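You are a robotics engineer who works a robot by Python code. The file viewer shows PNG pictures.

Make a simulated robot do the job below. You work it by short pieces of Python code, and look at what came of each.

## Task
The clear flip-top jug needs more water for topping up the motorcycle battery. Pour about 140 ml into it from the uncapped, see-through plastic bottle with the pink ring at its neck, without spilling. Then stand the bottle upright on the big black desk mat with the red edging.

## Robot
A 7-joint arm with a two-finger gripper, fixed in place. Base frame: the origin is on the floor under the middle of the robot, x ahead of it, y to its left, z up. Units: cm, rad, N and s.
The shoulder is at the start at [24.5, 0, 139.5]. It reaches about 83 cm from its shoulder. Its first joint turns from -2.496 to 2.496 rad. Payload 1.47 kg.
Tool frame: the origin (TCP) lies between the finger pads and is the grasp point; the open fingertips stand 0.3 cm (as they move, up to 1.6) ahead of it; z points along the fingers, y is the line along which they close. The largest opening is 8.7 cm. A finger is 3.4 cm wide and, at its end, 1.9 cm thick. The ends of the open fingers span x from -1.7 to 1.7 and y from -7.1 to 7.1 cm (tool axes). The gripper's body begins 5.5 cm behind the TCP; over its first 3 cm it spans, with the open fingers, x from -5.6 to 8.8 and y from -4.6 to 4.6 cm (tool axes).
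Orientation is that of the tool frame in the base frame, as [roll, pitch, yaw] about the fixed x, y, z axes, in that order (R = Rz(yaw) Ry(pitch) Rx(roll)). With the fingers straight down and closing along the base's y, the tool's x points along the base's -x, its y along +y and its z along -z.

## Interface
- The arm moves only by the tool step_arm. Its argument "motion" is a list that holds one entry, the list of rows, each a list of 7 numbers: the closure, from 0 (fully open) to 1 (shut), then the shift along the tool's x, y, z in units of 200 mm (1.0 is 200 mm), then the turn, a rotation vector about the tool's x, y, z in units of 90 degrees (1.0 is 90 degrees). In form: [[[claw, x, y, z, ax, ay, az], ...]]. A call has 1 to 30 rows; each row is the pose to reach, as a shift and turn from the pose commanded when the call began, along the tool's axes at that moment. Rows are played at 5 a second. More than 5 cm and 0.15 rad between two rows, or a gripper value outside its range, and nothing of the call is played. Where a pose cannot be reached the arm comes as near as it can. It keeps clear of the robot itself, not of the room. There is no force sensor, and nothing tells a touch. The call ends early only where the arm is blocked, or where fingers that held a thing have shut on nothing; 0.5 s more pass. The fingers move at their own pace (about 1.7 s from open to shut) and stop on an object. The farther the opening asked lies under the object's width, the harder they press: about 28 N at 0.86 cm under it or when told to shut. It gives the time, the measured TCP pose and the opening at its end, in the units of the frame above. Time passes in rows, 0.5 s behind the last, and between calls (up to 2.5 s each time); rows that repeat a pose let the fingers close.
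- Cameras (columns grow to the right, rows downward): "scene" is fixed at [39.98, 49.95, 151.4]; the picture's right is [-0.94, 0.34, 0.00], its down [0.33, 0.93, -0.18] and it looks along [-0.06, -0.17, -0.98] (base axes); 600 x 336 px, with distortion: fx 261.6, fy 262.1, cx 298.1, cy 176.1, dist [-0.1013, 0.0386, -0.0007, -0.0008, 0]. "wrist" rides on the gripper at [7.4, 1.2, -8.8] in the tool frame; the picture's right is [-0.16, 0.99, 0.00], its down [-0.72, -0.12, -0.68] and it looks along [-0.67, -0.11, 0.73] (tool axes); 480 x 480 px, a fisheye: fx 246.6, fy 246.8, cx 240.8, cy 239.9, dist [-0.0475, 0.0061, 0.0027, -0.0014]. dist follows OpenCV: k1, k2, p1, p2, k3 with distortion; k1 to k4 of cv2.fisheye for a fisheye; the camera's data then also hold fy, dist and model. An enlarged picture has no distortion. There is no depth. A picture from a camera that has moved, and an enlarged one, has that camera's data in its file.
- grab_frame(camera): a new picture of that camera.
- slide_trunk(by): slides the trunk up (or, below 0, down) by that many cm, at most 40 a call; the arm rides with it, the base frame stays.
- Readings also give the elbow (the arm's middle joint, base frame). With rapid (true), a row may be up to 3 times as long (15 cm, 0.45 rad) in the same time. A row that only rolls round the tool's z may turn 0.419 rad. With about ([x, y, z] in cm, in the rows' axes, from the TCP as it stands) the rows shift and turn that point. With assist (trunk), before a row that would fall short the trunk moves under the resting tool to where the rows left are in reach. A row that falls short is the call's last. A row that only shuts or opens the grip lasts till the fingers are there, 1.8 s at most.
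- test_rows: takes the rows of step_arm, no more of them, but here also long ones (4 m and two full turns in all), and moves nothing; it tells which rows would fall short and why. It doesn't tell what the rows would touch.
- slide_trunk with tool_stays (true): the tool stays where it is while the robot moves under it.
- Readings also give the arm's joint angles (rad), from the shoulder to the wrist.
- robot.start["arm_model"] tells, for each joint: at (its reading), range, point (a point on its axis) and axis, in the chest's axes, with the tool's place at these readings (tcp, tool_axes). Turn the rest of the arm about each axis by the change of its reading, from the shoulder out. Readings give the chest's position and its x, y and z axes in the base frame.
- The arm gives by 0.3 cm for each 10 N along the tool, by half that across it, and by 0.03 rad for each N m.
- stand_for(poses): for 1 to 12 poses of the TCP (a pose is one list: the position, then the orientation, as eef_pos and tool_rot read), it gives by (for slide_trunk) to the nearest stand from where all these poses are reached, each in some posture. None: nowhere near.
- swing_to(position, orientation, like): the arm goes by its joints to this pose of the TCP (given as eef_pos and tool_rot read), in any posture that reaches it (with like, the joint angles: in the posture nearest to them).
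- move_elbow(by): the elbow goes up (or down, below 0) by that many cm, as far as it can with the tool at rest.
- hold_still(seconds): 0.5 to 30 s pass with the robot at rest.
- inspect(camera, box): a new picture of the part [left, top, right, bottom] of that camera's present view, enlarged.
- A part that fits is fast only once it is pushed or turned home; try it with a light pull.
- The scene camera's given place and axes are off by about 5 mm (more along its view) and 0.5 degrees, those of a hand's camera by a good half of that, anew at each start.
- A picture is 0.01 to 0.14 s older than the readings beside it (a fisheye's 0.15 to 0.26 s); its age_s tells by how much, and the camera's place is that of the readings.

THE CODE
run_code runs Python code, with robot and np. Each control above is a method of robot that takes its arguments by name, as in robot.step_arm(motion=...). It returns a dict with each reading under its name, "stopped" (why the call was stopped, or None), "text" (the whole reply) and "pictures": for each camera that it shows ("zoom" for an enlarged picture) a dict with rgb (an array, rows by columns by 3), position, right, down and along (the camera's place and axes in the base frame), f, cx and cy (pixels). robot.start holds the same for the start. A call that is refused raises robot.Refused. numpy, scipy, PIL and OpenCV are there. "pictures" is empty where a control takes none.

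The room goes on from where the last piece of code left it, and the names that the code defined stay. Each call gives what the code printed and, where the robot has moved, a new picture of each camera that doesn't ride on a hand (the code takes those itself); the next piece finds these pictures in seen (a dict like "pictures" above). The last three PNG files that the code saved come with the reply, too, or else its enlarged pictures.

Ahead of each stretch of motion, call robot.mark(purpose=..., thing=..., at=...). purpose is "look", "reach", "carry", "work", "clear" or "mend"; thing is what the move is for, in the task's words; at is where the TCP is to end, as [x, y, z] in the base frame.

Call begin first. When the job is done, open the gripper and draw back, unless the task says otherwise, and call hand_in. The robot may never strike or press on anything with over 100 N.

Request:
begin()

```text
The code runs in /workdir/runs/start0.
time: 0.0
eef_pos: [-0.77, 36.56, 111.92]
tool_rot: [-3.141, -0.001, -3.141]
width: 8.68
joint angles: [-1.307, 0.565, -0.565, 0.11, 0.129, -0.686, 2.496]
elbow: [12.13, 27.32, 130.13]
trunk travel left (down, up): [-68.5, 55.5]
chest position: [0.03, -0.06, 131.01]
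chest axes: [[1.0, 0.0, 0.0], [0.0, 1.0, 0.0], [0.0, 0.0, 1.0]]
at 0 s; pictures: scene
```

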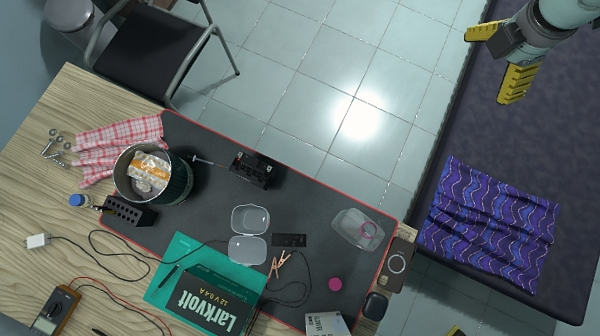

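```python
print(robot.start.keys())
print(robot.start['arm_model'])
print(robot.start['text'])
from PIL import Image
def save(p,n,s=1):
    im=Image.fromarray(p['rgb'])
    if s!=1: im=im.resize((int(im.width*s),int(im.height*s)),Image.LANCZOS)
    im.save(n)
r=robot.grab_frame(camera='scene'); save(r['pictures']['scene'],'s0.png',2.5)
sc0=r['pictures']['scene']
print({k:v for k,v in sc0.items() if k!='rgb'})
r=robot.inspect(camera='scene',box=[205,185,305,285]); zj=r['pictures']['zoom']; save(zj,'zj.png')
print({k:v for k,v in zj.items() if k!='rgb'},zj['rgb'].shape)
r=robot.inspect(camera='scene',box=[310,180,410,280]); zb=r['pictures']['zoom']; save(zb,'zb.png')
print({k:v for k,v in zb.items() if k!='rgb'})
```

```text
dict_keys(['stopped', 'text', 'time', 'eef_pos', 'tool_rot', 'width', 'joint angles', 'elbow', 'trunk travel left (down, up)', 'chest position', 'chest axes', 'pictures', 'arm_model'])
{'at': [-1.30655, 0.56584, -0.56514, 0.10961, 0.1295, -0.68661, 2.49512], 'range': [[-2.46091, 2.46091], [-0.41888, 0.64577], [-0.62832, 0.62832], [-0.29671, 0.64577], [-2.86234, 2.86234], [-0.68068, 0.68068], [-3.00197, 3.00197]], 'point': [[24.5, 0.0, 8.5], [26.27, 6.53, -5.96], [26.08, 15.49, -4.87], [11.95, 26.97, -0.85], [8.64, 29.47, 1.36], [-0.8, 36.6, -0.93], [-0.8, 36.6, -6.93]], 'axis': [[0.0, 0.0, -1.0], [2.8959, -0.7833, 0.0], [0.0659, 0.2437, -1.984], [2.5835, 3.0194, 0.4568], [-0.7045, 0.5317, 0.4702], [1.8075, 2.3944, 0.0007], [-0.0001, 0.0004, -1.0]], 'slides': [False, False, False, False, False, False, False], 'tcp': [-0.81, 36.61, -19.17], 'tool_axes': [[-1.0, 0.0001, 0.0001], [0.0001, 1.0, 0.0004], [-0.0001, 0.0004, -1.0]]}
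time: 0.0
eef_pos: [-0.77, 36.56, 111.92]
tool_rot: [-3.141, -0.001, -3.141]
width: 8.68
joint angles: [-1.307, 0.565, -0.565, 0.11, 0.129, -0.686, 2.496]
elbow: [12.13, 27.32, 130.13]
trunk travel left (down, up): [-68.5, 55.5]
chest position: [0.03, -0.06, 131.01]
chest axes: [[1.0, 0.0, 0.0], [0.0, 1.0, 0.0], [0.0, 0.0, 1.0]]
{'position': array([ 39.98,  49.95, 151.4 ]), 'right': array([-0.9421,  0.3353,  0.    ]), 'down': array([ 0.3301,  0.9275, -0.1753]), 'along': array([-0.0588, -0.1651, -0.9845]), 'f': 261.6, 'cx': 298.1, 'cy': 176.1, 'fy': 262.1, 'dist': array([-0.1013,  0.0386, -0.0007, -0.0008,  0.    ]), 'model': 'radial', 'age_s': 0.079}
{'position': array([ 39.98,  49.95, 151.4 ]), 'right': array([-0.9421,  0.3353,  0.    ]), 'down': array([ 0.3301,  0.9275, -0.1753]), 'along': array([-0.0588, -0.1651, -0.9845]), 'f': 843.3, 'cx': 442.9, 'cy': -28.8, 'age_s': 0.079} (332, 600, 3)
{'position': array([ 39.98,  49.95, 151.4 ]), 'right': array([-0.9421,  0.3353,  0.    ]), 'down': array([ 0.3301,  0.9275, -0.1753]), 'along': array([-0.0588, -0.1651, -0.9845]), 'f': 839.6, 'cx': 95.0, 'cy': -12.6, 'age_s': 0.079}
at 0 s; pictures: s0.png, zj.png, zb.png
```

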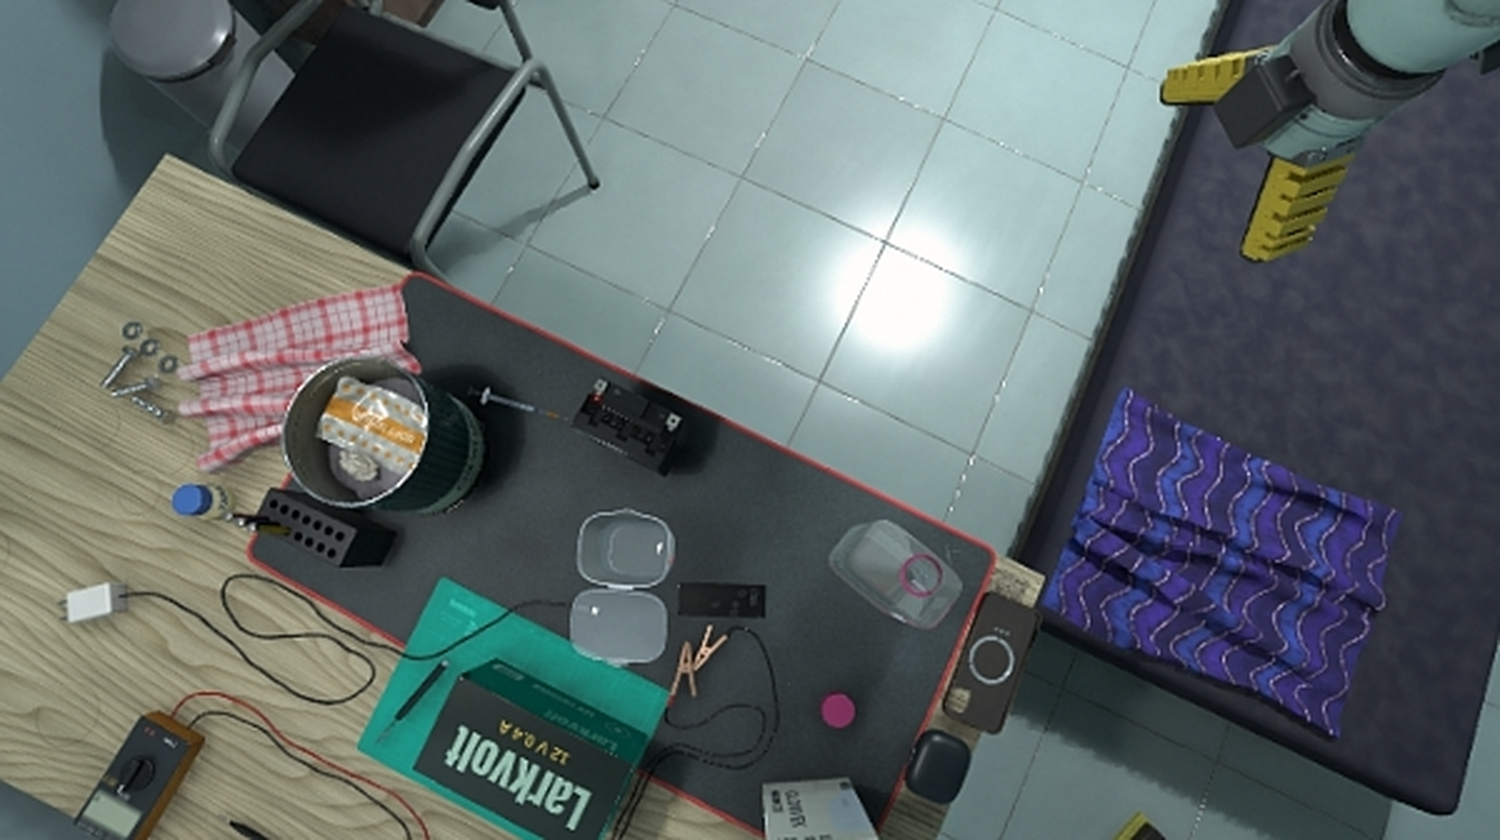

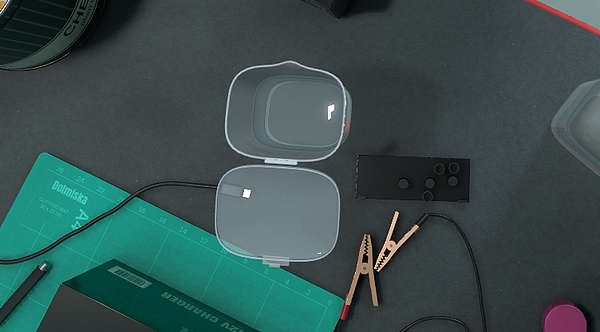

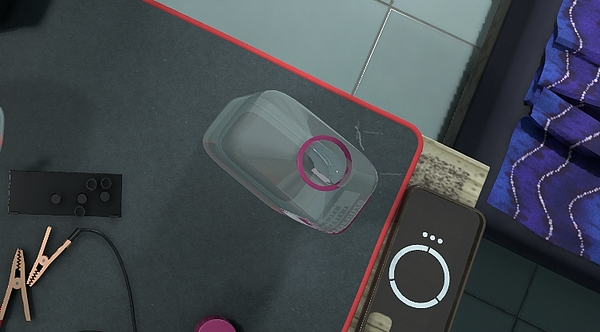

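```python
r=robot.inspect(camera='scene',box=[205,196,305,250]); zj=r['pictures']['zoom']; save(zj,'zj.png',2)
print({k:v for k,v in zj.items() if k!='rgb'},zj['rgb'].shape)
r=robot.inspect(camera='scene',box=[310,200,410,256]); zb=r['pictures']['zoom']; save(zb,'zb.png',2)
print({k:v for k,v in zb.items() if k!='rgb'})
r=robot.grab_frame(camera='wrist'); w0=r['pictures']['wrist']; save(w0,'w0.png',2)
print({k:v for k,v in w0.items() if k!='rgb'})
```

```text
{'position': array([ 39.98,  49.95, 151.4 ]), 'right': array([-0.9421,  0.3353,  0.    ]), 'down': array([ 0.3301,  0.9275, -0.1753]), 'along': array([-0.0588, -0.1651, -0.9845]), 'f': 1539.3, 'cx': 558.6, 'cy': -114.4, 'age_s': 0.079} (332, 600, 3)
{'position': array([ 39.98,  49.95, 151.4 ]), 'right': array([-0.9421,  0.3353,  0.    ]), 'down': array([ 0.3301,  0.9275, -0.1753]), 'along': array([-0.0588, -0.1651, -0.9845]), 'f': 1493.9, 'cx': -62.9, 'cy': -136.7, 'age_s': 0.079}
{'position': array([ -8.25,  37.76, 120.64]), 'right': array([ 1.602e-01,  9.871e-01, -5.000e-04]), 'down': array([ 0.7238, -0.1171,  0.68  ]), 'along': array([ 0.6712, -0.1093, -0.7332]), 'f': 246.6, 'cx': 240.8, 'cy': 239.9, 'fy': 246.8, 'dist': array([-0.0475,  0.0061,  0.0027, -0.0014]), 'model': 'fisheye', 'age_s': 0.202}
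at 0 s; pictures: zj.png, zb.png, w0.png
```

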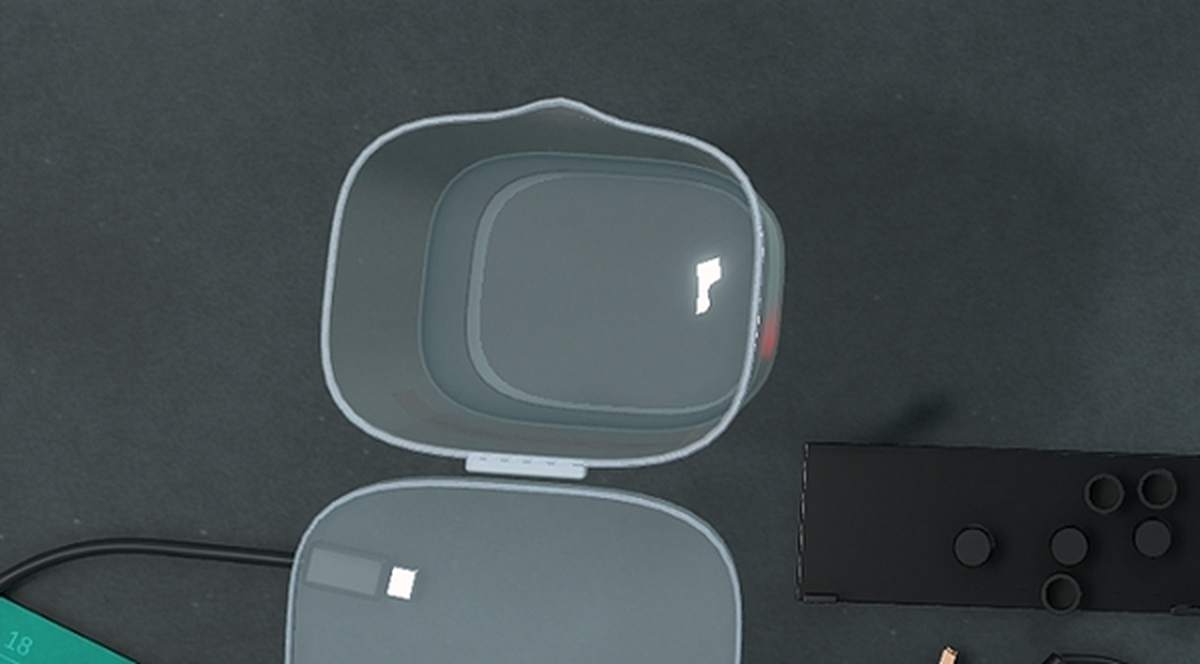

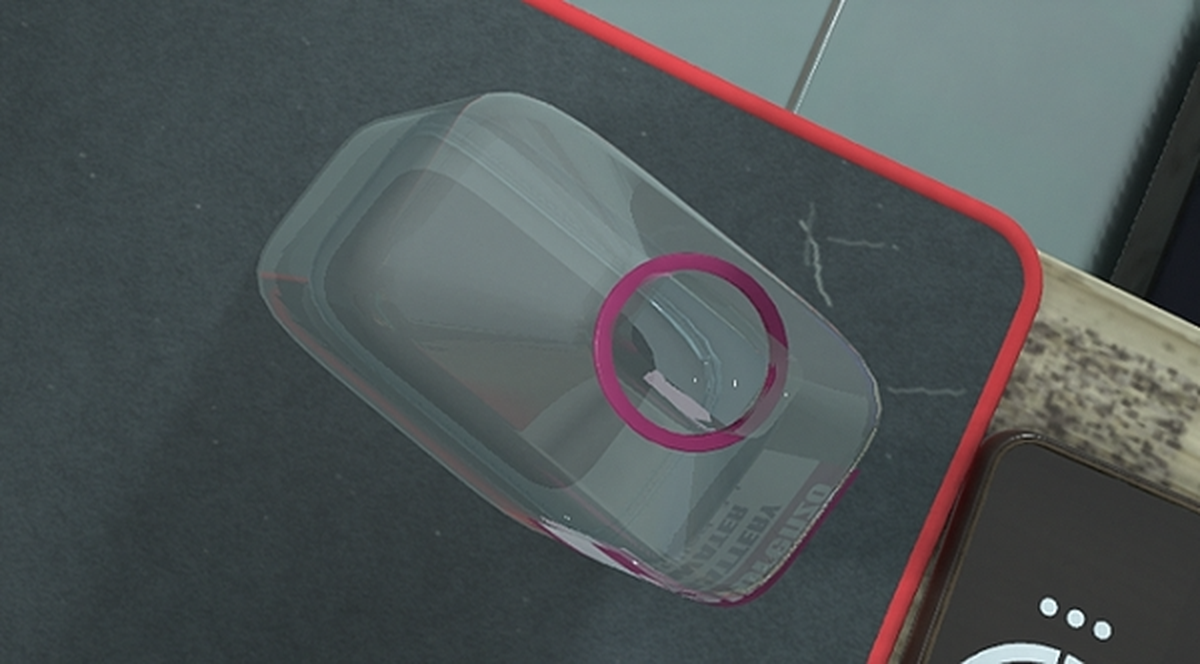

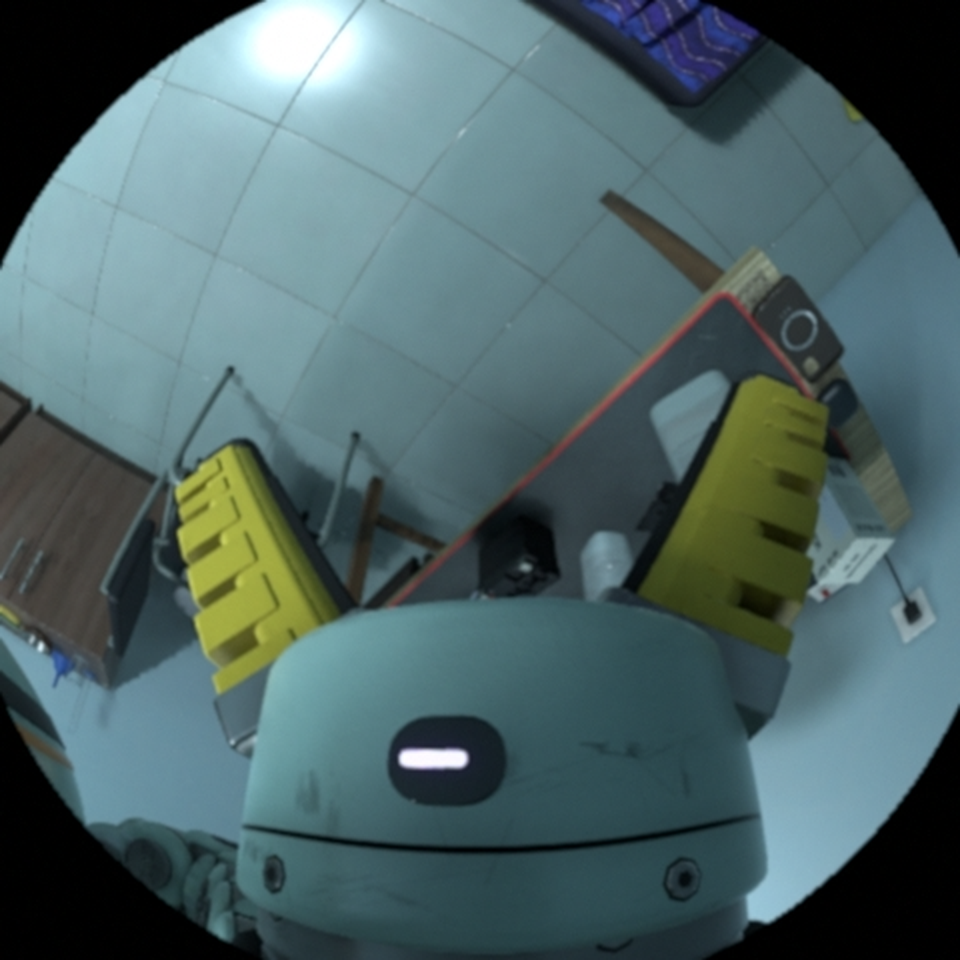

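```python
import cv2
from scipy.spatial.transform import Rotation as Rot
from scipy.optimize import least_squares
np.set_printoptions(precision=3,suppress=True,linewidth=160)
def camR(p): return np.array([p['right'],p['down'],p['along']],float).T
def ray(p,uv):
    uv=np.array(uv,float).reshape(-1,1,2)
    K=np.array([[p['f'],0,p['cx']],[0,p.get('fy',p['f']),p['cy']],[0,0,1]])
    m=p.get('model')
    if m=='fisheye':
        x=(uv[:,0,0]-p['cx'])/p['f']; y=(uv[:,0,1]-p['cy'])/p['fy']
        td=np.hypot(x,y); t=td.copy(); k=p['dist']
        for i in range(30): t=td/(1+k[0]*t**2+k[1]*t**4+k[2]*t**6+k[3]*t**8)
        d=np.stack([np.sin(t)*x/np.maximum(td,1e-9),np.sin(t)*y/np.maximum(td,1e-9),np.cos(t)],1)
    else:
        n=cv2.undistortPoints(uv,K,np.array(p['dist']) if m else None)[:,0]
        d=np.c_[n,np.ones(len(n))]
    d=d@camR(p).T; d/=np.linalg.norm(d,axis=1)[:,None]
    return d[0] if len(d)==1 else d
def proj(p,X):
    X=np.array(X,float).reshape(-1,3)
    c=(X-p['position'])@camR(p); m=p.get('model'); fy=p.get('fy',p['f'])
    if m=='fisheye':
        r=np.hypot(c[:,0],c[:,1]); t=np.arctan2(r,c[:,2]); k=p['dist']
        td=t*(1+k[0]*t**2+k[1]*t**4+k[2]*t**6+k[3]*t**8); x=td*c[:,0]/r; y=td*c[:,1]/r
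    else:
        x=c[:,0]/c[:,2]; y=c[:,1]/c[:,2]
        if m:
            k1,k2,p1,p2,k3=p['dist']; r2=x*x+y*y; g=1+k1*r2+k2*r2**2+k3*r2**3
            x,y=x*g+2*p1*x*y+p2*(r2+2*x*x), y*g+p1*(r2+2*y*y)+2*p2*x*y
    o=np.stack([p['f']*x+p['cx'],fy*y+p['cy']],1)
    return o[0] if len(o)==1 else o
def onz(p,uv,z):
    d=np.atleast_2d(ray(p,uv)); o=p['position']+d*((z-p['position'][2])/d[:,2])[:,None]
    return o[0] if len(o)==1 else o
def tri(*obs):
    A=np.zeros((3,3));b=np.zeros(3)
    for p,uv in obs:
        d=ray(p,uv);M=np.eye(3)-np.outer(d,d);A+=M;b+=M@p['position']
    X=np.linalg.solve(A,b)
    return X,[round(float(np.linalg.norm(np.cross(X-p['position'],ray(p,uv)))),2) for p,uv in obs]
print('ring phone',tri((sc0,(991/2.5,660/2.5)),(w0,(799/2,329/2))))
print('mat corner',tri((sc0,(993/2.5,552/2.5)),(w0,(724/2,294/2))))
r=robot.inspect(camera='wrist',box=[310,120,430,240]); wz1=r['pictures']['zoom']; save(wz1,'wz1.png',2)
print({k:v for k,v in wz1.items() if k!='rgb'},wz1['rgb'].shape)
r=robot.inspect(camera='wrist',box=[230,230,330,330]); wz2=r['pictures']['zoom']; save(wz2,'wz2.png',2)
r=robot.inspect(camera='scene',box=[340,215,440,285]); zp=r['pictures']['zoom']; save(zp,'zp.png',2)
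```

```text
ring phone (array([16.646, 71.653, 73.668]), [0.66, 0.66])
mat corner (array([11.851, 60.139, 74.169]), [0.71, 0.71])
{'position': array([ -8.25,  37.76, 120.64]), 'right': array([ 0.16 ,  0.987, -0.001]), 'down': array([ 0.724, -0.117,  0.68 ]), 'along': array([ 0.671, -0.109, -0.733]), 'f': 549.7, 'cx': -159.3, 'cy': 442.1, 'age_s': 0.202} (480, 480, 3)
at 0 s; pictures: wz1.png, wz2.png, zp.png
```

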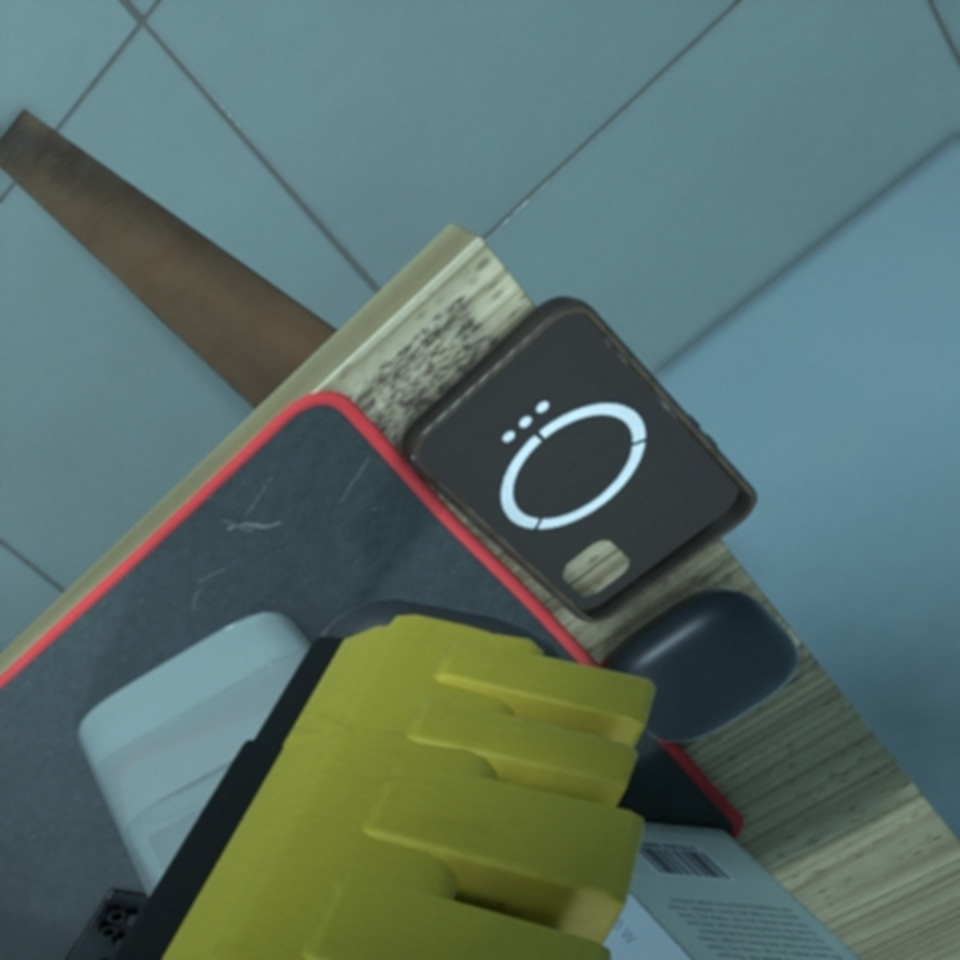

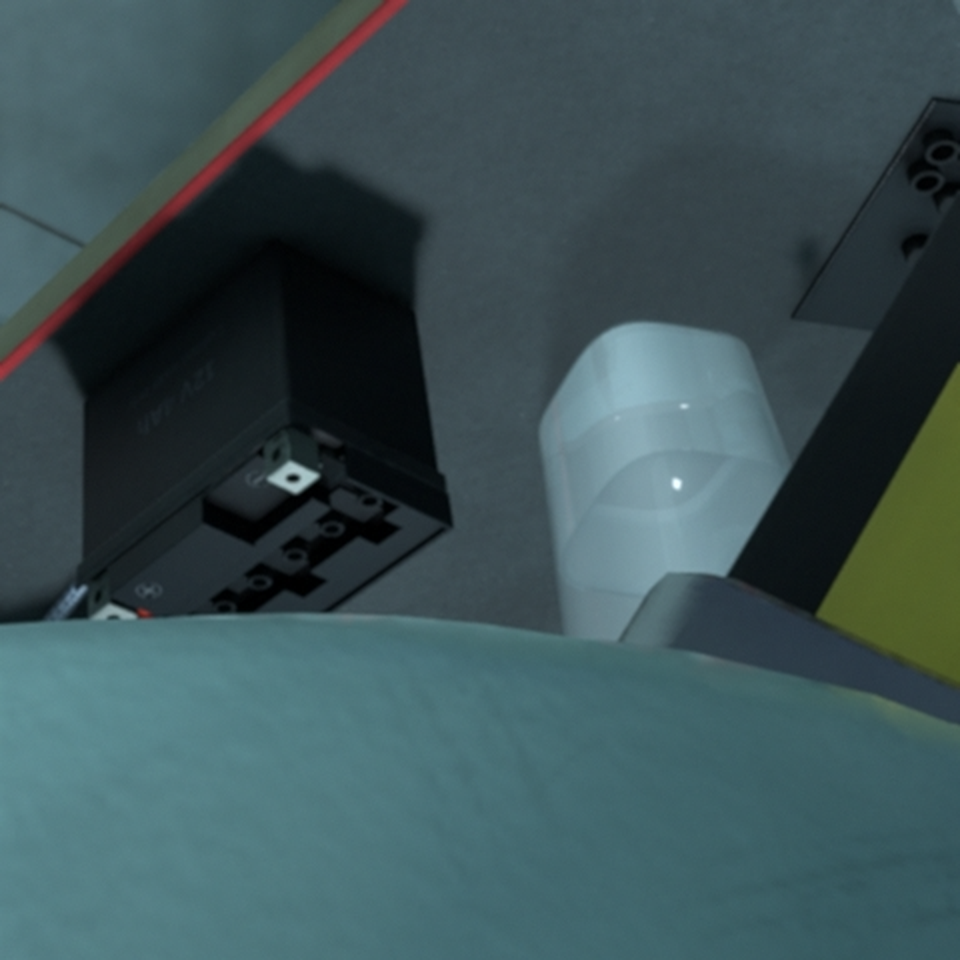

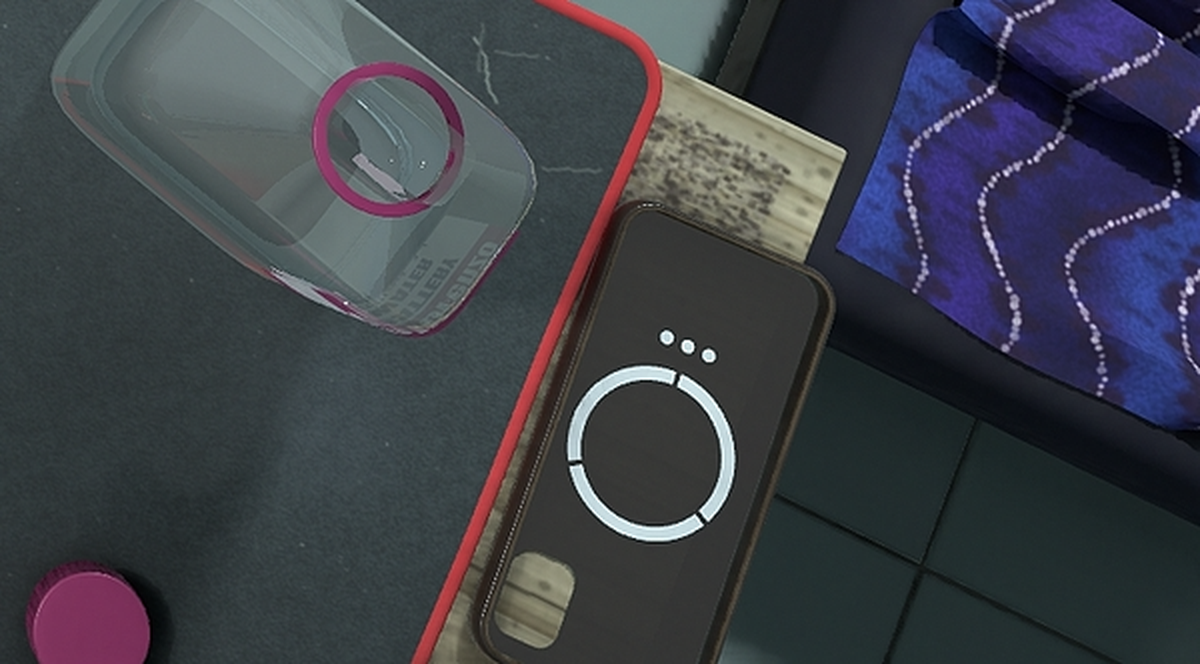

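```python
import time
def tiles(cam,x0,y0,x1,y1,w,h,ov=0.85):
    out=[]
    nx=max(1,int(np.ceil((x1-x0-w)/(w*ov)))+1); ny=max(1,int(np.ceil((y1-y0-h)/(h*ov)))+1)
    for y in np.linspace(y0,y1-h,ny):
        for x in np.linspace(x0,x1-w,nx):
            try: out.append(robot.inspect(camera=cam,box=[int(x),int(y),int(x)+w,int(y)+h])['pictures']['zoom'])
            except robot.Refused as e: pass
    return out
def sample(T,X):
    sh=X.shape[:2]; X=X.reshape(-1,3); acc=np.zeros(sh+(3,),np.float32); best=np.zeros(sh,np.float32)
    for p in T:
        c=(X-p['position'])@np.array(p['along'])
        uv=proj(p,X).astype(np.float32); H,W=p['rgb'].shape[:2]
        w=np.minimum(np.minimum(uv[:,0],W-1-uv[:,0]),np.minimum(uv[:,1],H-1-uv[:,1])); w=np.where(c>0,np.clip(w,0,30),0).reshape(sh).astype(np.float32)
        if w.max()<=0: continue
        im=cv2.remap(p['rgb'],np.clip(uv[:,0],-5,5000).reshape(sh),np.clip(uv[:,1],-5,5000).reshape(sh),cv2.INTER_CUBIC)
        w=w*(p['f']/1000)**4
        acc+=im*w[...,None]; best+=w
    return np.clip(acc/np.maximum(best,1e-9)[...,None],0,255).astype(np.uint8)
def ortho(T,z,x0,x1,y0,y1,s):
    xs=x0+np.arange(int((x1-x0)*s))/s; ys=y1-np.arange(int((y1-y0)*s))/s
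    Xg,Yg=np.meshgrid(xs,ys); return sample(T,np.dstack([Xg,Yg,np.full_like(Xg,z)]))
def virt(T,target,f,W=1000,H=1000,up=(0,0,1)):
    pos=np.array(T[0]['position']); a=np.array(target,float)-pos; a/=np.linalg.norm(a)
    r=np.cross(a,up); r/=np.linalg.norm(r); d=np.cross(a,r)
    p=dict(position=pos,right=r,down=d,along=a,f=f,cx=W/2,cy=H/2)
    u,v=np.meshgrid(np.arange(W),np.arange(H))
    X=pos+a+((u-W/2)/f)[...,None]*r+((v-H/2)/f)[...,None]*d
    p['rgb']=sample(T,X); return p
t=time.time()
TS0=tiles('scene',100,120,440,336,100,56); print(len(TS0),time.time()-t)
TW0=tiles('wrist',120,20,440,320,70,70); print(len(TW0),time.time()-t)
a=ortho(TS0,74,5,75,30,90,14); b=ortho(TW0,74,5,75,30,90,14)
Image.fromarray(a).save('a.png'); Image.fromarray(b).save('b.png')
```

```text
20 7.579129219055176
30 20.926029920578003
at 0 s; pictures: a.png, b.png
```

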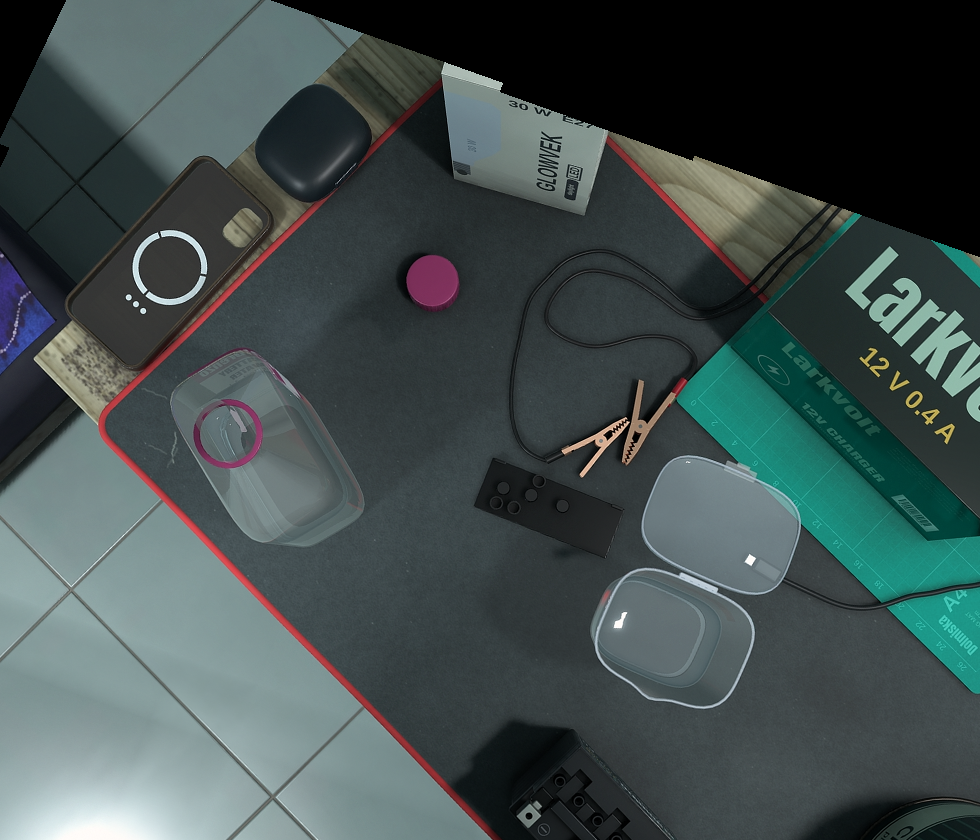

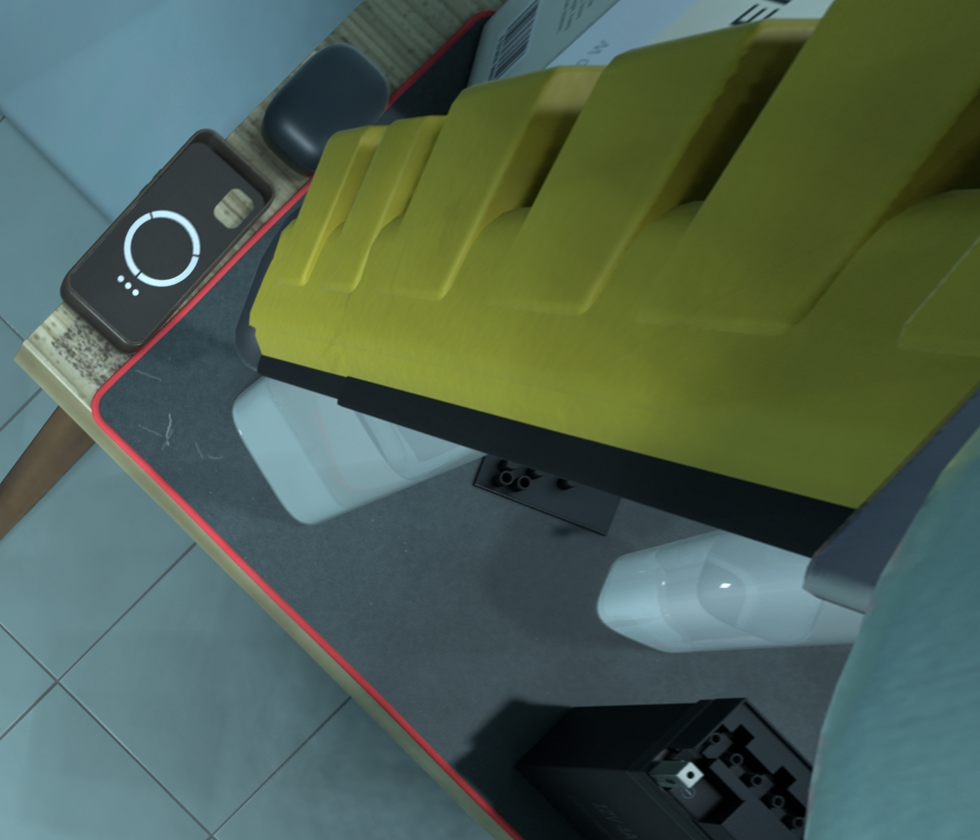

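```python
am=robot.start['arm_model']; q0=np.array(am['at'])
def rv(a,t): return Rot.from_rotvec(np.array(a,float)*t).as_matrix()
NS=[1,3,2,4,1,3,1]
# zero-pose axes
Rc=np.eye(3); AX=[]
for i in range(7):
    a=np.array(am['axis'][i]); a/=np.linalg.norm(a); AX.append(np.round(Rc.T@a)); print(Rc.T@a); Rc=rv(a,q0[i]*NS[i])@Rc
RT0=np.round(Rc.T@np.array(am['tool_axes']).T); print(RT0)
def rax(a,t):
    K=np.array([[0,-a[2],a[1]],[a[2],0,-a[0]],[-a[1],a[0],0]]); return np.eye(3)+np.sin(t)*K+(1-np.cos(t))*K@K
def fk(q,cz=131.01):
    p=np.array([24.5,0,8.5+cz]); R=np.eye(3); P=[p]
    for i in range(7):
        for k in range(NS[i]):
            R=R@rax(AX[i],q[i]); L=8.5 if i==0 else 12.24 if i==6 else 6.0 if (i==5 and k==2) else 4.7
            p=p-R[:,2]*L; P.append(p)
    return p,R@RT0,np.array(P)
print(fk(q0,0)[0],am['tcp'])
LIM=np.array(am['range'])
def toolR(head,pitch=0,roll=0):
    h,p=np.radians(head),np.radians(pitch)
    z=np.array([np.cos(h)*np.cos(p),np.sin(h)*np.cos(p),-np.sin(p)]); x=np.array([np.cos(h)*np.sin(p),np.sin(h)*np.sin(p),np.cos(p)])
    return np.c_[x,np.cross(z,x),z]@rax([0,0,1],np.radians(roll))
def rpy(R): return Rot.from_matrix(R).as_euler('xyz')
def ik(p,R,qi,cz,w=0.05):
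    def f(q):
        a,B,_=fk(q,cz); return np.r_[a-p,30*Rot.from_matrix(R.T@B).as_rotvec(),w*(q-qi)*np.array(NS)]
    s=least_squares(f,np.clip(qi,LIM[:,0]+1e-4,LIM[:,1]-1e-4),bounds=(LIM[:,0],LIM[:,1]))
    return s.x,np.linalg.norm(s.fun[:6])
poses=[([33,46,94],toolR(120)),([27,57,85],toolR(120)),([38,50,88],toolR(85,0,60)),([38,49,90],toolR(85,0,95))]
print(robot.stand_for(poses=[list(map(float,np.r_[p,rpy(R)])) for p,R in poses])['text'])
rng=np.random.default_rng(0)
for cz in [131,121,111,101]:
    print('cz',cz); sols=[]
    for t in range(14):
        q,e=ik(np.array(poses[1][0]),poses[1][1],rng.uniform(LIM[:,0],LIM[:,1])*0.8,cz)
        if e<0.1: sols.append(q)
    for q in sorted(sols,key=lambda q:q[0]): print(q,fk(q,cz)[2][[7,10,12]].round(0).tolist())
```

```text
[ 0.  0. -1.]
[ 0. -1.  0.]
[-1. -0.  0.]
[ 0. -1. -0.]
[ 0.  0. -1.]
[ 0. -1. -0.]
[ 0. -0. -1.]
[[-1. -0.  0.]
 [-0.  1. -0.]
 [-0. -0. -1.]]
[ -0.73   36.569 -19.227] [-0.81, 36.61, -19.17]
solution.py:74: UserWarning: Gimbal lock detected. Setting third angle to zero since it is not possible to uniquely determine all angles.
by: -30.0
cz 131
cz 121
cz 111
[-1.821  0.238  0.374  0.125 -0.892  0.312 -1.787] [[29.0, 16.0, 91.0], [35.0, 28.0, 87.0], [37.0, 37.0, 85.0]]
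[-1.245  0.234  0.029  0.209 -1.501  0.296 -1.611] [[30.0, 15.0, 89.0], [35.0, 28.0, 85.0], [37.0, 37.0, 85.0]]
[-1.188  0.234 -0.009  0.21  -1.561  0.298 -1.609] [[30.0, 15.0, 89.0], [35.0, 28.0, 85.0], [37.0, 37.0, 85.0]]
[-0.803  0.233 -0.255  0.176  1.258 -0.304  1.454] [[31.0, 15.0, 89.0], [35.0, 28.0, 86.0], [37.0, 37.0, 85.0]]
[-0.695  0.235 -0.316  0.153  1.205 -0.299  1.403] [[31.0, 15.0, 90.0], [35.0, 28.0, 86.0], [37.0, 37.0, 85.0]]
[-0.687  0.235 -0.32   0.151 -1.939  0.299 -1.743] [[31.0, 15.0, 90.0], [35.0, 28.0, 86.0], [37.0, 37.0, 85.0]]
[-0.518  0.251 -0.403  0.094  1.204 -0.28   1.271] [[33.0, 15.0, 91.0], [36.0, 28.0, 87.0], [37.0, 37.0, 85.0]]
[-0.496  0.256 -0.413  0.083 -1.922  0.276 -1.897] [[33.0, 15.0, 92.0], [36.0, 28.0, 87.0], [37.0, 37.0, 85.0]]
[ 1.149 -0.253 -0.454 -0.064 -0.778 -0.344  1.267] [[27.0, 16.0, 92.0], [34.0, 28.0, 88.0], [37.0, 37.0, 85.0]]
[ 1.184 -0.248 -0.439 -0.079 -0.794 -0.335  1.288] [[28.0, 16.0, 92.0], [34.0, 28.0, 87.0], [37.0, 37.0, 85.0]]
[ 1.267 -0.24  -0.4   -0.109 -0.848 -0.319  1.33 ] [[28.0, 16.0, 91.0], [35.0, 28.0, 87.0], [37.0, 37.0, 85.0]]
[ 1.572 -0.234 -0.236 -0.18   1.999  0.293 -1.684] [[30.0, 15.0, 89.0], [35.0, 28.0, 86.0], [37.0, 37.0, 85.0]]
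cz 101
[-2.147  0.222  0.628  0.136  2.337 -0.304  1.712] [[29.0, 15.0, 84.0], [35.0, 28.0, 84.0], [37.0, 37.0, 85.0]]
[-0.8    0.228 -0.334  0.29   0.837 -0.354  1.965] [[29.0, 15.0, 80.0], [34.0, 28.0, 82.0], [37.0, 37.0, 84.0]]
[-0.75   0.226 -0.37   0.281  0.797 -0.354  1.942] [[29.0, 15.0, 81.0], [34.0, 28.0, 82.0], [37.0, 37.0, 84.0]]
[-0.253  0.225 -0.628  0.132  0.638 -0.291  1.711] [[32.0, 14.0, 84.0], [35.0, 28.0, 84.0], [37.0, 37.0, 85.0]]
[-0.253  0.225 -0.628  0.132  0.638 -0.291  1.711] [[32.0, 14.0, 84.0], [35.0, 28.0, 84.0], [37.0, 37.0, 85.0]]
[-0.253  0.225 -0.628  0.132  0.639 -0.291  1.71 ] [[32.0, 14.0, 84.0], [35.0, 28.0, 84.0], [37.0, 37.0, 85.0]]
[ 0.994 -0.222 -0.628 -0.136 -0.805 -0.304  1.712] [[29.0, 15.0, 84.0], [35.0, 28.0, 84.0], [37.0, 37.0, 85.0]]
[ 0.994 -0.222 -0.628 -0.136 -0.805 -0.304  1.712] [[29.0, 15.0, 84.0], [35.0, 28.0, 84.0], [37.0, 37.0, 85.0]]
[ 0.994 -0.222 -0.628 -0.136 -0.805 -0.304  1.712] [[29.0, 15.0, 84.0], [35.0, 28.0, 84.0], [37.0, 37.0, 85.0]]
[ 0.994 -0.222 -0.628 -0.136 -0.805 -0.304  1.712] [[29.0, 15.0, 84.0], [35.0, 28.0, 84.0], [37.0, 37.0, 85.0]]
[ 1.078 -0.221 -0.594 -0.165 -0.861 -0.291  1.761] [[29.0, 15.0, 83.0], [35.0, 28.0, 84.0], [37.0, 37.0, 85.0]]
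[ 2.461 -0.222  0.417 -0.268 -2.396 -0.353  1.91 ] [[29.0, 15.0, 81.0], [34.0, 28.0, 82.0], [37.0, 37.0, 84.0]]
at 0 s; pictures: scene
```

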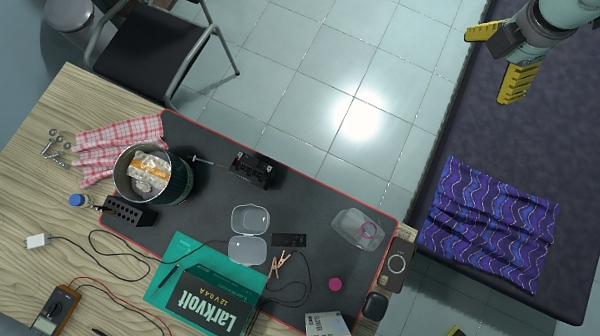

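```python
import warnings; warnings.filterwarnings('ignore')
from scipy.spatial.transform import Slerp
def oa(u,v): return proj(sc0,[5+u/14,90-v/14,74])
def ob(u,v): return proj(w0,[5+u/14,90-v/14,74])
print('terminal',tri((sc0,oa(529,815)),(w0,ob(690,775))))
print('bat top corner',tri((sc0,oa(572,731)),(w0,ob(745,699))))
def simpath(keys,q,cz,n=6):
    for (p0,R0),(p1,R1) in zip(keys[:-1],keys[1:]):
        sl=Slerp([0,1],Rot.from_matrix([R0,R1])); em=0
        for t in np.linspace(0,1,n+1)[1:]:
            q,e=ik(np.array(p0)*(1-t)+np.array(p1)*t,sl(t).as_matrix(),q,cz); em=max(em,e)
        print('  ',np.array(p1),q,round(em,2),fk(q,cz)[2][[8,10,11,12]].round(0).tolist())
    return q
for cz in [117,113,109]:
    print(cz)
    keys=[([-0.8,36.6,cz-19.1],toolR(180,90)),([33.5,45,96],toolR(120)),([30.5,51,90],toolR(120)),([27.5,56,85],toolR(120)),([27.5,56,90],toolR(120)),([38,46,89],toolR(80,0,60)),([38,47,90],toolR(80,0,95))]
    simpath(keys,q0.copy(),cz)
a=ortho(TS0,82.5,30,80,15,60,18); Image.fromarray(a).save('a.png')
r=robot.inspect(camera='scene',box=[440,0,600,110]); save(r['pictures']['zoom'],'b.png',2)
```

```text
terminal (array([42.367, 34.602, 83.106]), [0.66, 0.66])
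bat top corner (array([45.124, 39.431, 83.239]), [0.19, 0.19])
117
   [33.5 45.  96. ] [-0.305  0.027 -0.591  0.397  0.408 -0.602  1.663] 4.61 [[27.0, 15.0, 95.0], [35.0, 20.0, 95.0], [39.0, 21.0, 95.0], [42.0, 25.0, 96.0]]
   [30.5 51.  90. ] [-0.244  0.099 -0.495  0.213  0.673 -0.422  1.441] 0.0 [[30.0, 15.0, 93.0], [36.0, 23.0, 91.0], [39.0, 26.0, 91.0], [40.0, 31.0, 90.0]]
   [27.5 56.  85. ] [-0.819  0.276 -0.198  0.053  1.661 -0.311  0.971] 0.0 [[34.0, 19.0, 94.0], [36.0, 27.0, 89.0], [38.0, 31.0, 87.0], [38.0, 36.0, 86.0]]
   [27.5 56.  90. ] [-0.48   0.23  -0.407  0.104  1.149 -0.295  1.272] 0.0 [[33.0, 18.0, 95.0], [36.0, 27.0, 92.0], [38.0, 31.0, 91.0], [38.0, 36.0, 90.0]]
   [38 46 89] [-0.465 -0.088 -0.628  0.393  0.505 -0.319  2.295] 0.0 [[18.0, 13.0, 94.0], [25.0, 19.0, 92.0], [29.0, 21.0, 90.0], [33.0, 24.0, 89.0]]
   [38 47 90] [-0.501 -0.07  -0.628  0.389  0.484 -0.3    2.955] 0.0 [[19.0, 13.0, 95.0], [26.0, 19.0, 92.0], [30.0, 21.0, 91.0], [33.0, 25.0, 90.0]]
113
   [33.5 45.  96. ] [-0.488  0.075 -0.498  0.447  0.599 -0.595  1.918] 5.33 [[28.0, 15.0, 90.0], [36.0, 20.0, 92.0], [40.0, 21.0, 94.0], [42.0, 25.0, 95.0]]
   [30.5 51.  90. ] [-0.461  0.111 -0.454  0.301  0.704 -0.449  1.669] 0.0 [[29.0, 16.0, 89.0], [35.0, 23.0, 89.0], [38.0, 26.0, 89.0], [40.0, 31.0, 90.0]]
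   [27.5 56.  85. ] [-0.642  0.228 -0.319  0.134  1.245 -0.306  1.3  ] 0.0 [[33.0, 18.0, 90.0], [36.0, 27.0, 87.0], [37.0, 31.0, 86.0], [38.0, 36.0, 85.0]]
   [27.5 56.  90. ] [-0.557  0.197 -0.417  0.2    0.901 -0.332  1.585] 0.0 [[31.0, 18.0, 91.0], [35.0, 27.0, 90.0], [37.0, 31.0, 90.0], [38.0, 36.0, 90.0]]
   [38 46 89] [-0.705 -0.047 -0.628  0.457  0.382 -0.312  2.545] 0.0 [[18.0, 13.0, 91.0], [25.0, 19.0, 90.0], [29.0, 21.0, 89.0], [33.0, 24.0, 89.0]]
   [38 47 90] [-0.605 -0.05  -0.628  0.412  0.495 -0.291  3.002] 1.98 [[19.0, 13.0, 91.0], [25.0, 19.0, 89.0], [29.0, 22.0, 88.0], [33.0, 25.0, 88.0]]
109
   [33.5 45.  96. ] [-0.585  0.114 -0.438  0.476  0.689 -0.591  2.124] 6.9 [[29.0, 16.0, 86.0], [36.0, 20.0, 90.0], [40.0, 21.0, 92.0], [43.0, 25.0, 95.0]]
   [30.5 51.  90. ] [-0.6    0.131 -0.415  0.356  0.723 -0.463  1.868] 0.0 [[29.0, 17.0, 85.0], [35.0, 23.0, 87.0], [38.0, 26.0, 88.0], [40.0, 31.0, 89.0]]
   [27.5 56.  85. ] [-0.657  0.203 -0.351  0.209  1.009 -0.33   1.576] 0.0 [[31.0, 18.0, 86.0], [35.0, 27.0, 85.0], [37.0, 31.0, 85.0], [38.0, 36.0, 85.0]]
   [27.5 56.  90. ] [-0.657  0.198 -0.404  0.264  0.798 -0.359  1.807] 0.0 [[30.0, 19.0, 87.0], [34.0, 27.0, 88.0], [37.0, 31.0, 89.0], [37.0, 36.0, 90.0]]
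   [38 46 89] [-0.882 -0.009 -0.628  0.511  0.212 -0.324  2.761] 0.0 [[18.0, 13.0, 87.0], [25.0, 19.0, 88.0], [29.0, 21.0, 88.0], [33.0, 24.0, 89.0]]
   [38 47 90] [-0.674 -0.034 -0.628  0.422  0.525 -0.278  3.002] 4.33 [[18.0, 13.0, 87.0], [25.0, 20.0, 86.0], [29.0, 22.0, 85.0], [32.0, 26.0, 85.0]]
at 0 s; pictures: a.png, b.png
```

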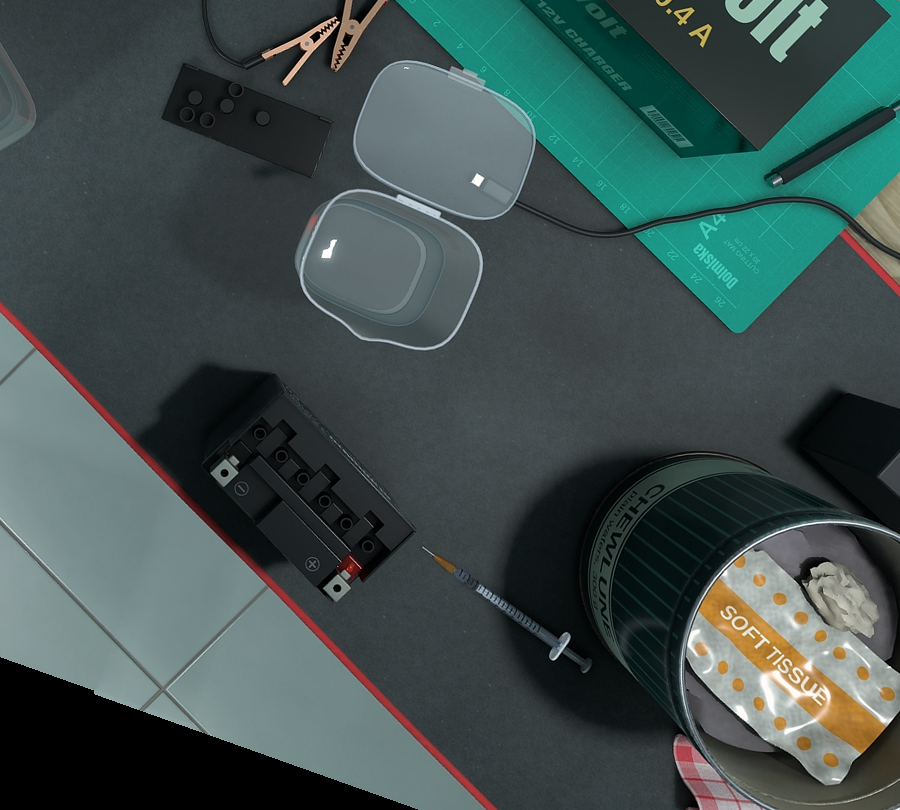

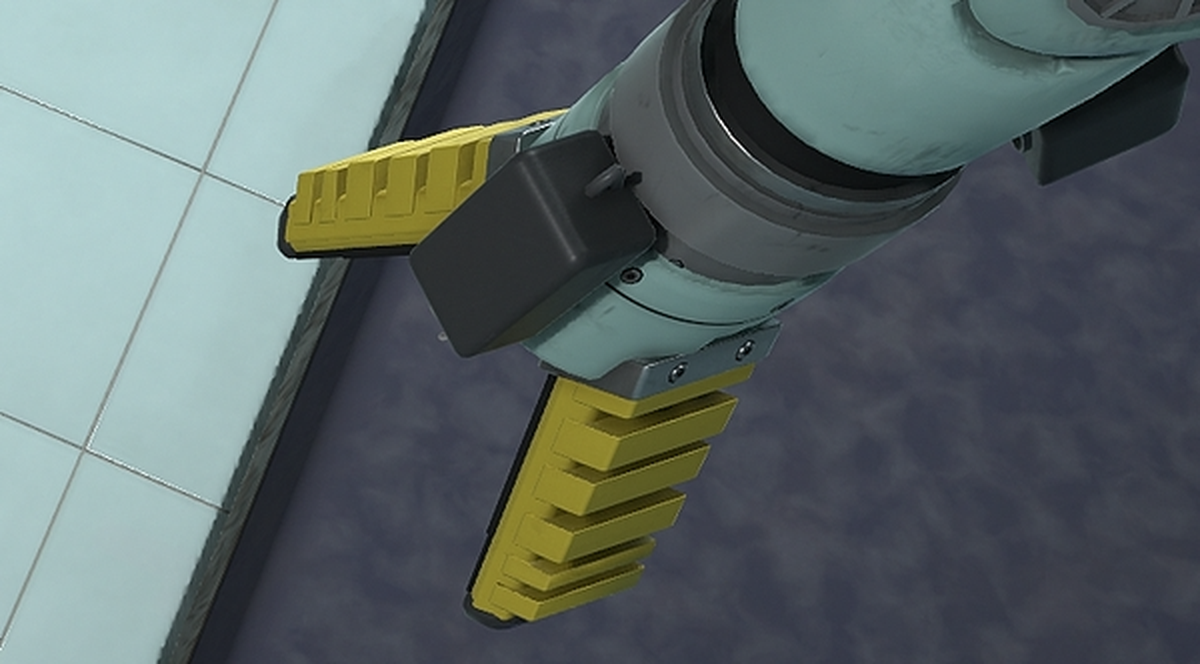

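```python
def R_of(r): return Rot.from_euler('xyz',r['tool_rot']).as_matrix()
cmd=[np.array(robot.start['eef_pos'],float),R_of(robot.start)]
def rows_of(poses,claw,base=None):
    p0,R0=base or cmd; out=[]
    for i,(p,R) in enumerate(poses):
        c=claw[i] if hasattr(claw,'__len__') else claw
        out.append([float(c)]+[float(v) for v in np.r_[R0.T@(np.array(p)-p0)/20,Rot.from_matrix(R0.T@R).as_rotvec()/(np.pi/2)]])
    return out
for dz,lift in [(14,0),(14,6),(12,0)]:
    keys=[([24,43,100],toolR(120,20)),([30.5,50,92],toolR(120)),([27.5,56,85],toolR(120)),([27.5,56,91-lift],toolR(120)),([38,46,89-lift],toolR(80,0,60)),([38,47,90-lift],toolR(80,0,95))]
    r=robot.test_rows(motion=[rows_of([(np.array(p)+[0,0,dz],R) for p,R in keys],0)])
    print(dz,lift,r['text']); print(r.keys())
```

```text
14 0 would fall short: row 1, 2, 3, 4, 5, 6 (row 1: joint 3, 6 at its end (1 is at the shoulder); short by 24.5 cm and 1.484 rad; another posture of the arm reaches the last pose; with assist the robot looks for a place from which the rows are in reach)
dict_keys(['stopped', 'text', 'would fall short', 'pictures'])
14 6 would fall short: row 1, 2, 3, 4, 5, 6 (row 1: joint 3, 6 at its end (1 is at the shoulder); short by 24.5 cm and 1.484 rad; another posture of the arm reaches the last pose; with assist the robot looks for a place from which the rows are in reach)
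dict_keys(['stopped', 'text', 'would fall short', 'pictures'])
12 0 would fall short: row 1, 2, 3, 4, 5, 6 (row 1: joint 3, 6 at its end (1 is at the shoulder); short by 24.4 cm and 1.484 rad; another posture of the arm reaches the last pose; with assist the robot looks for a place from which the rows are in reach)
dict_keys(['stopped', 'text', 'would fall short', 'pictures'])
at 0 s; pictures: scene
```

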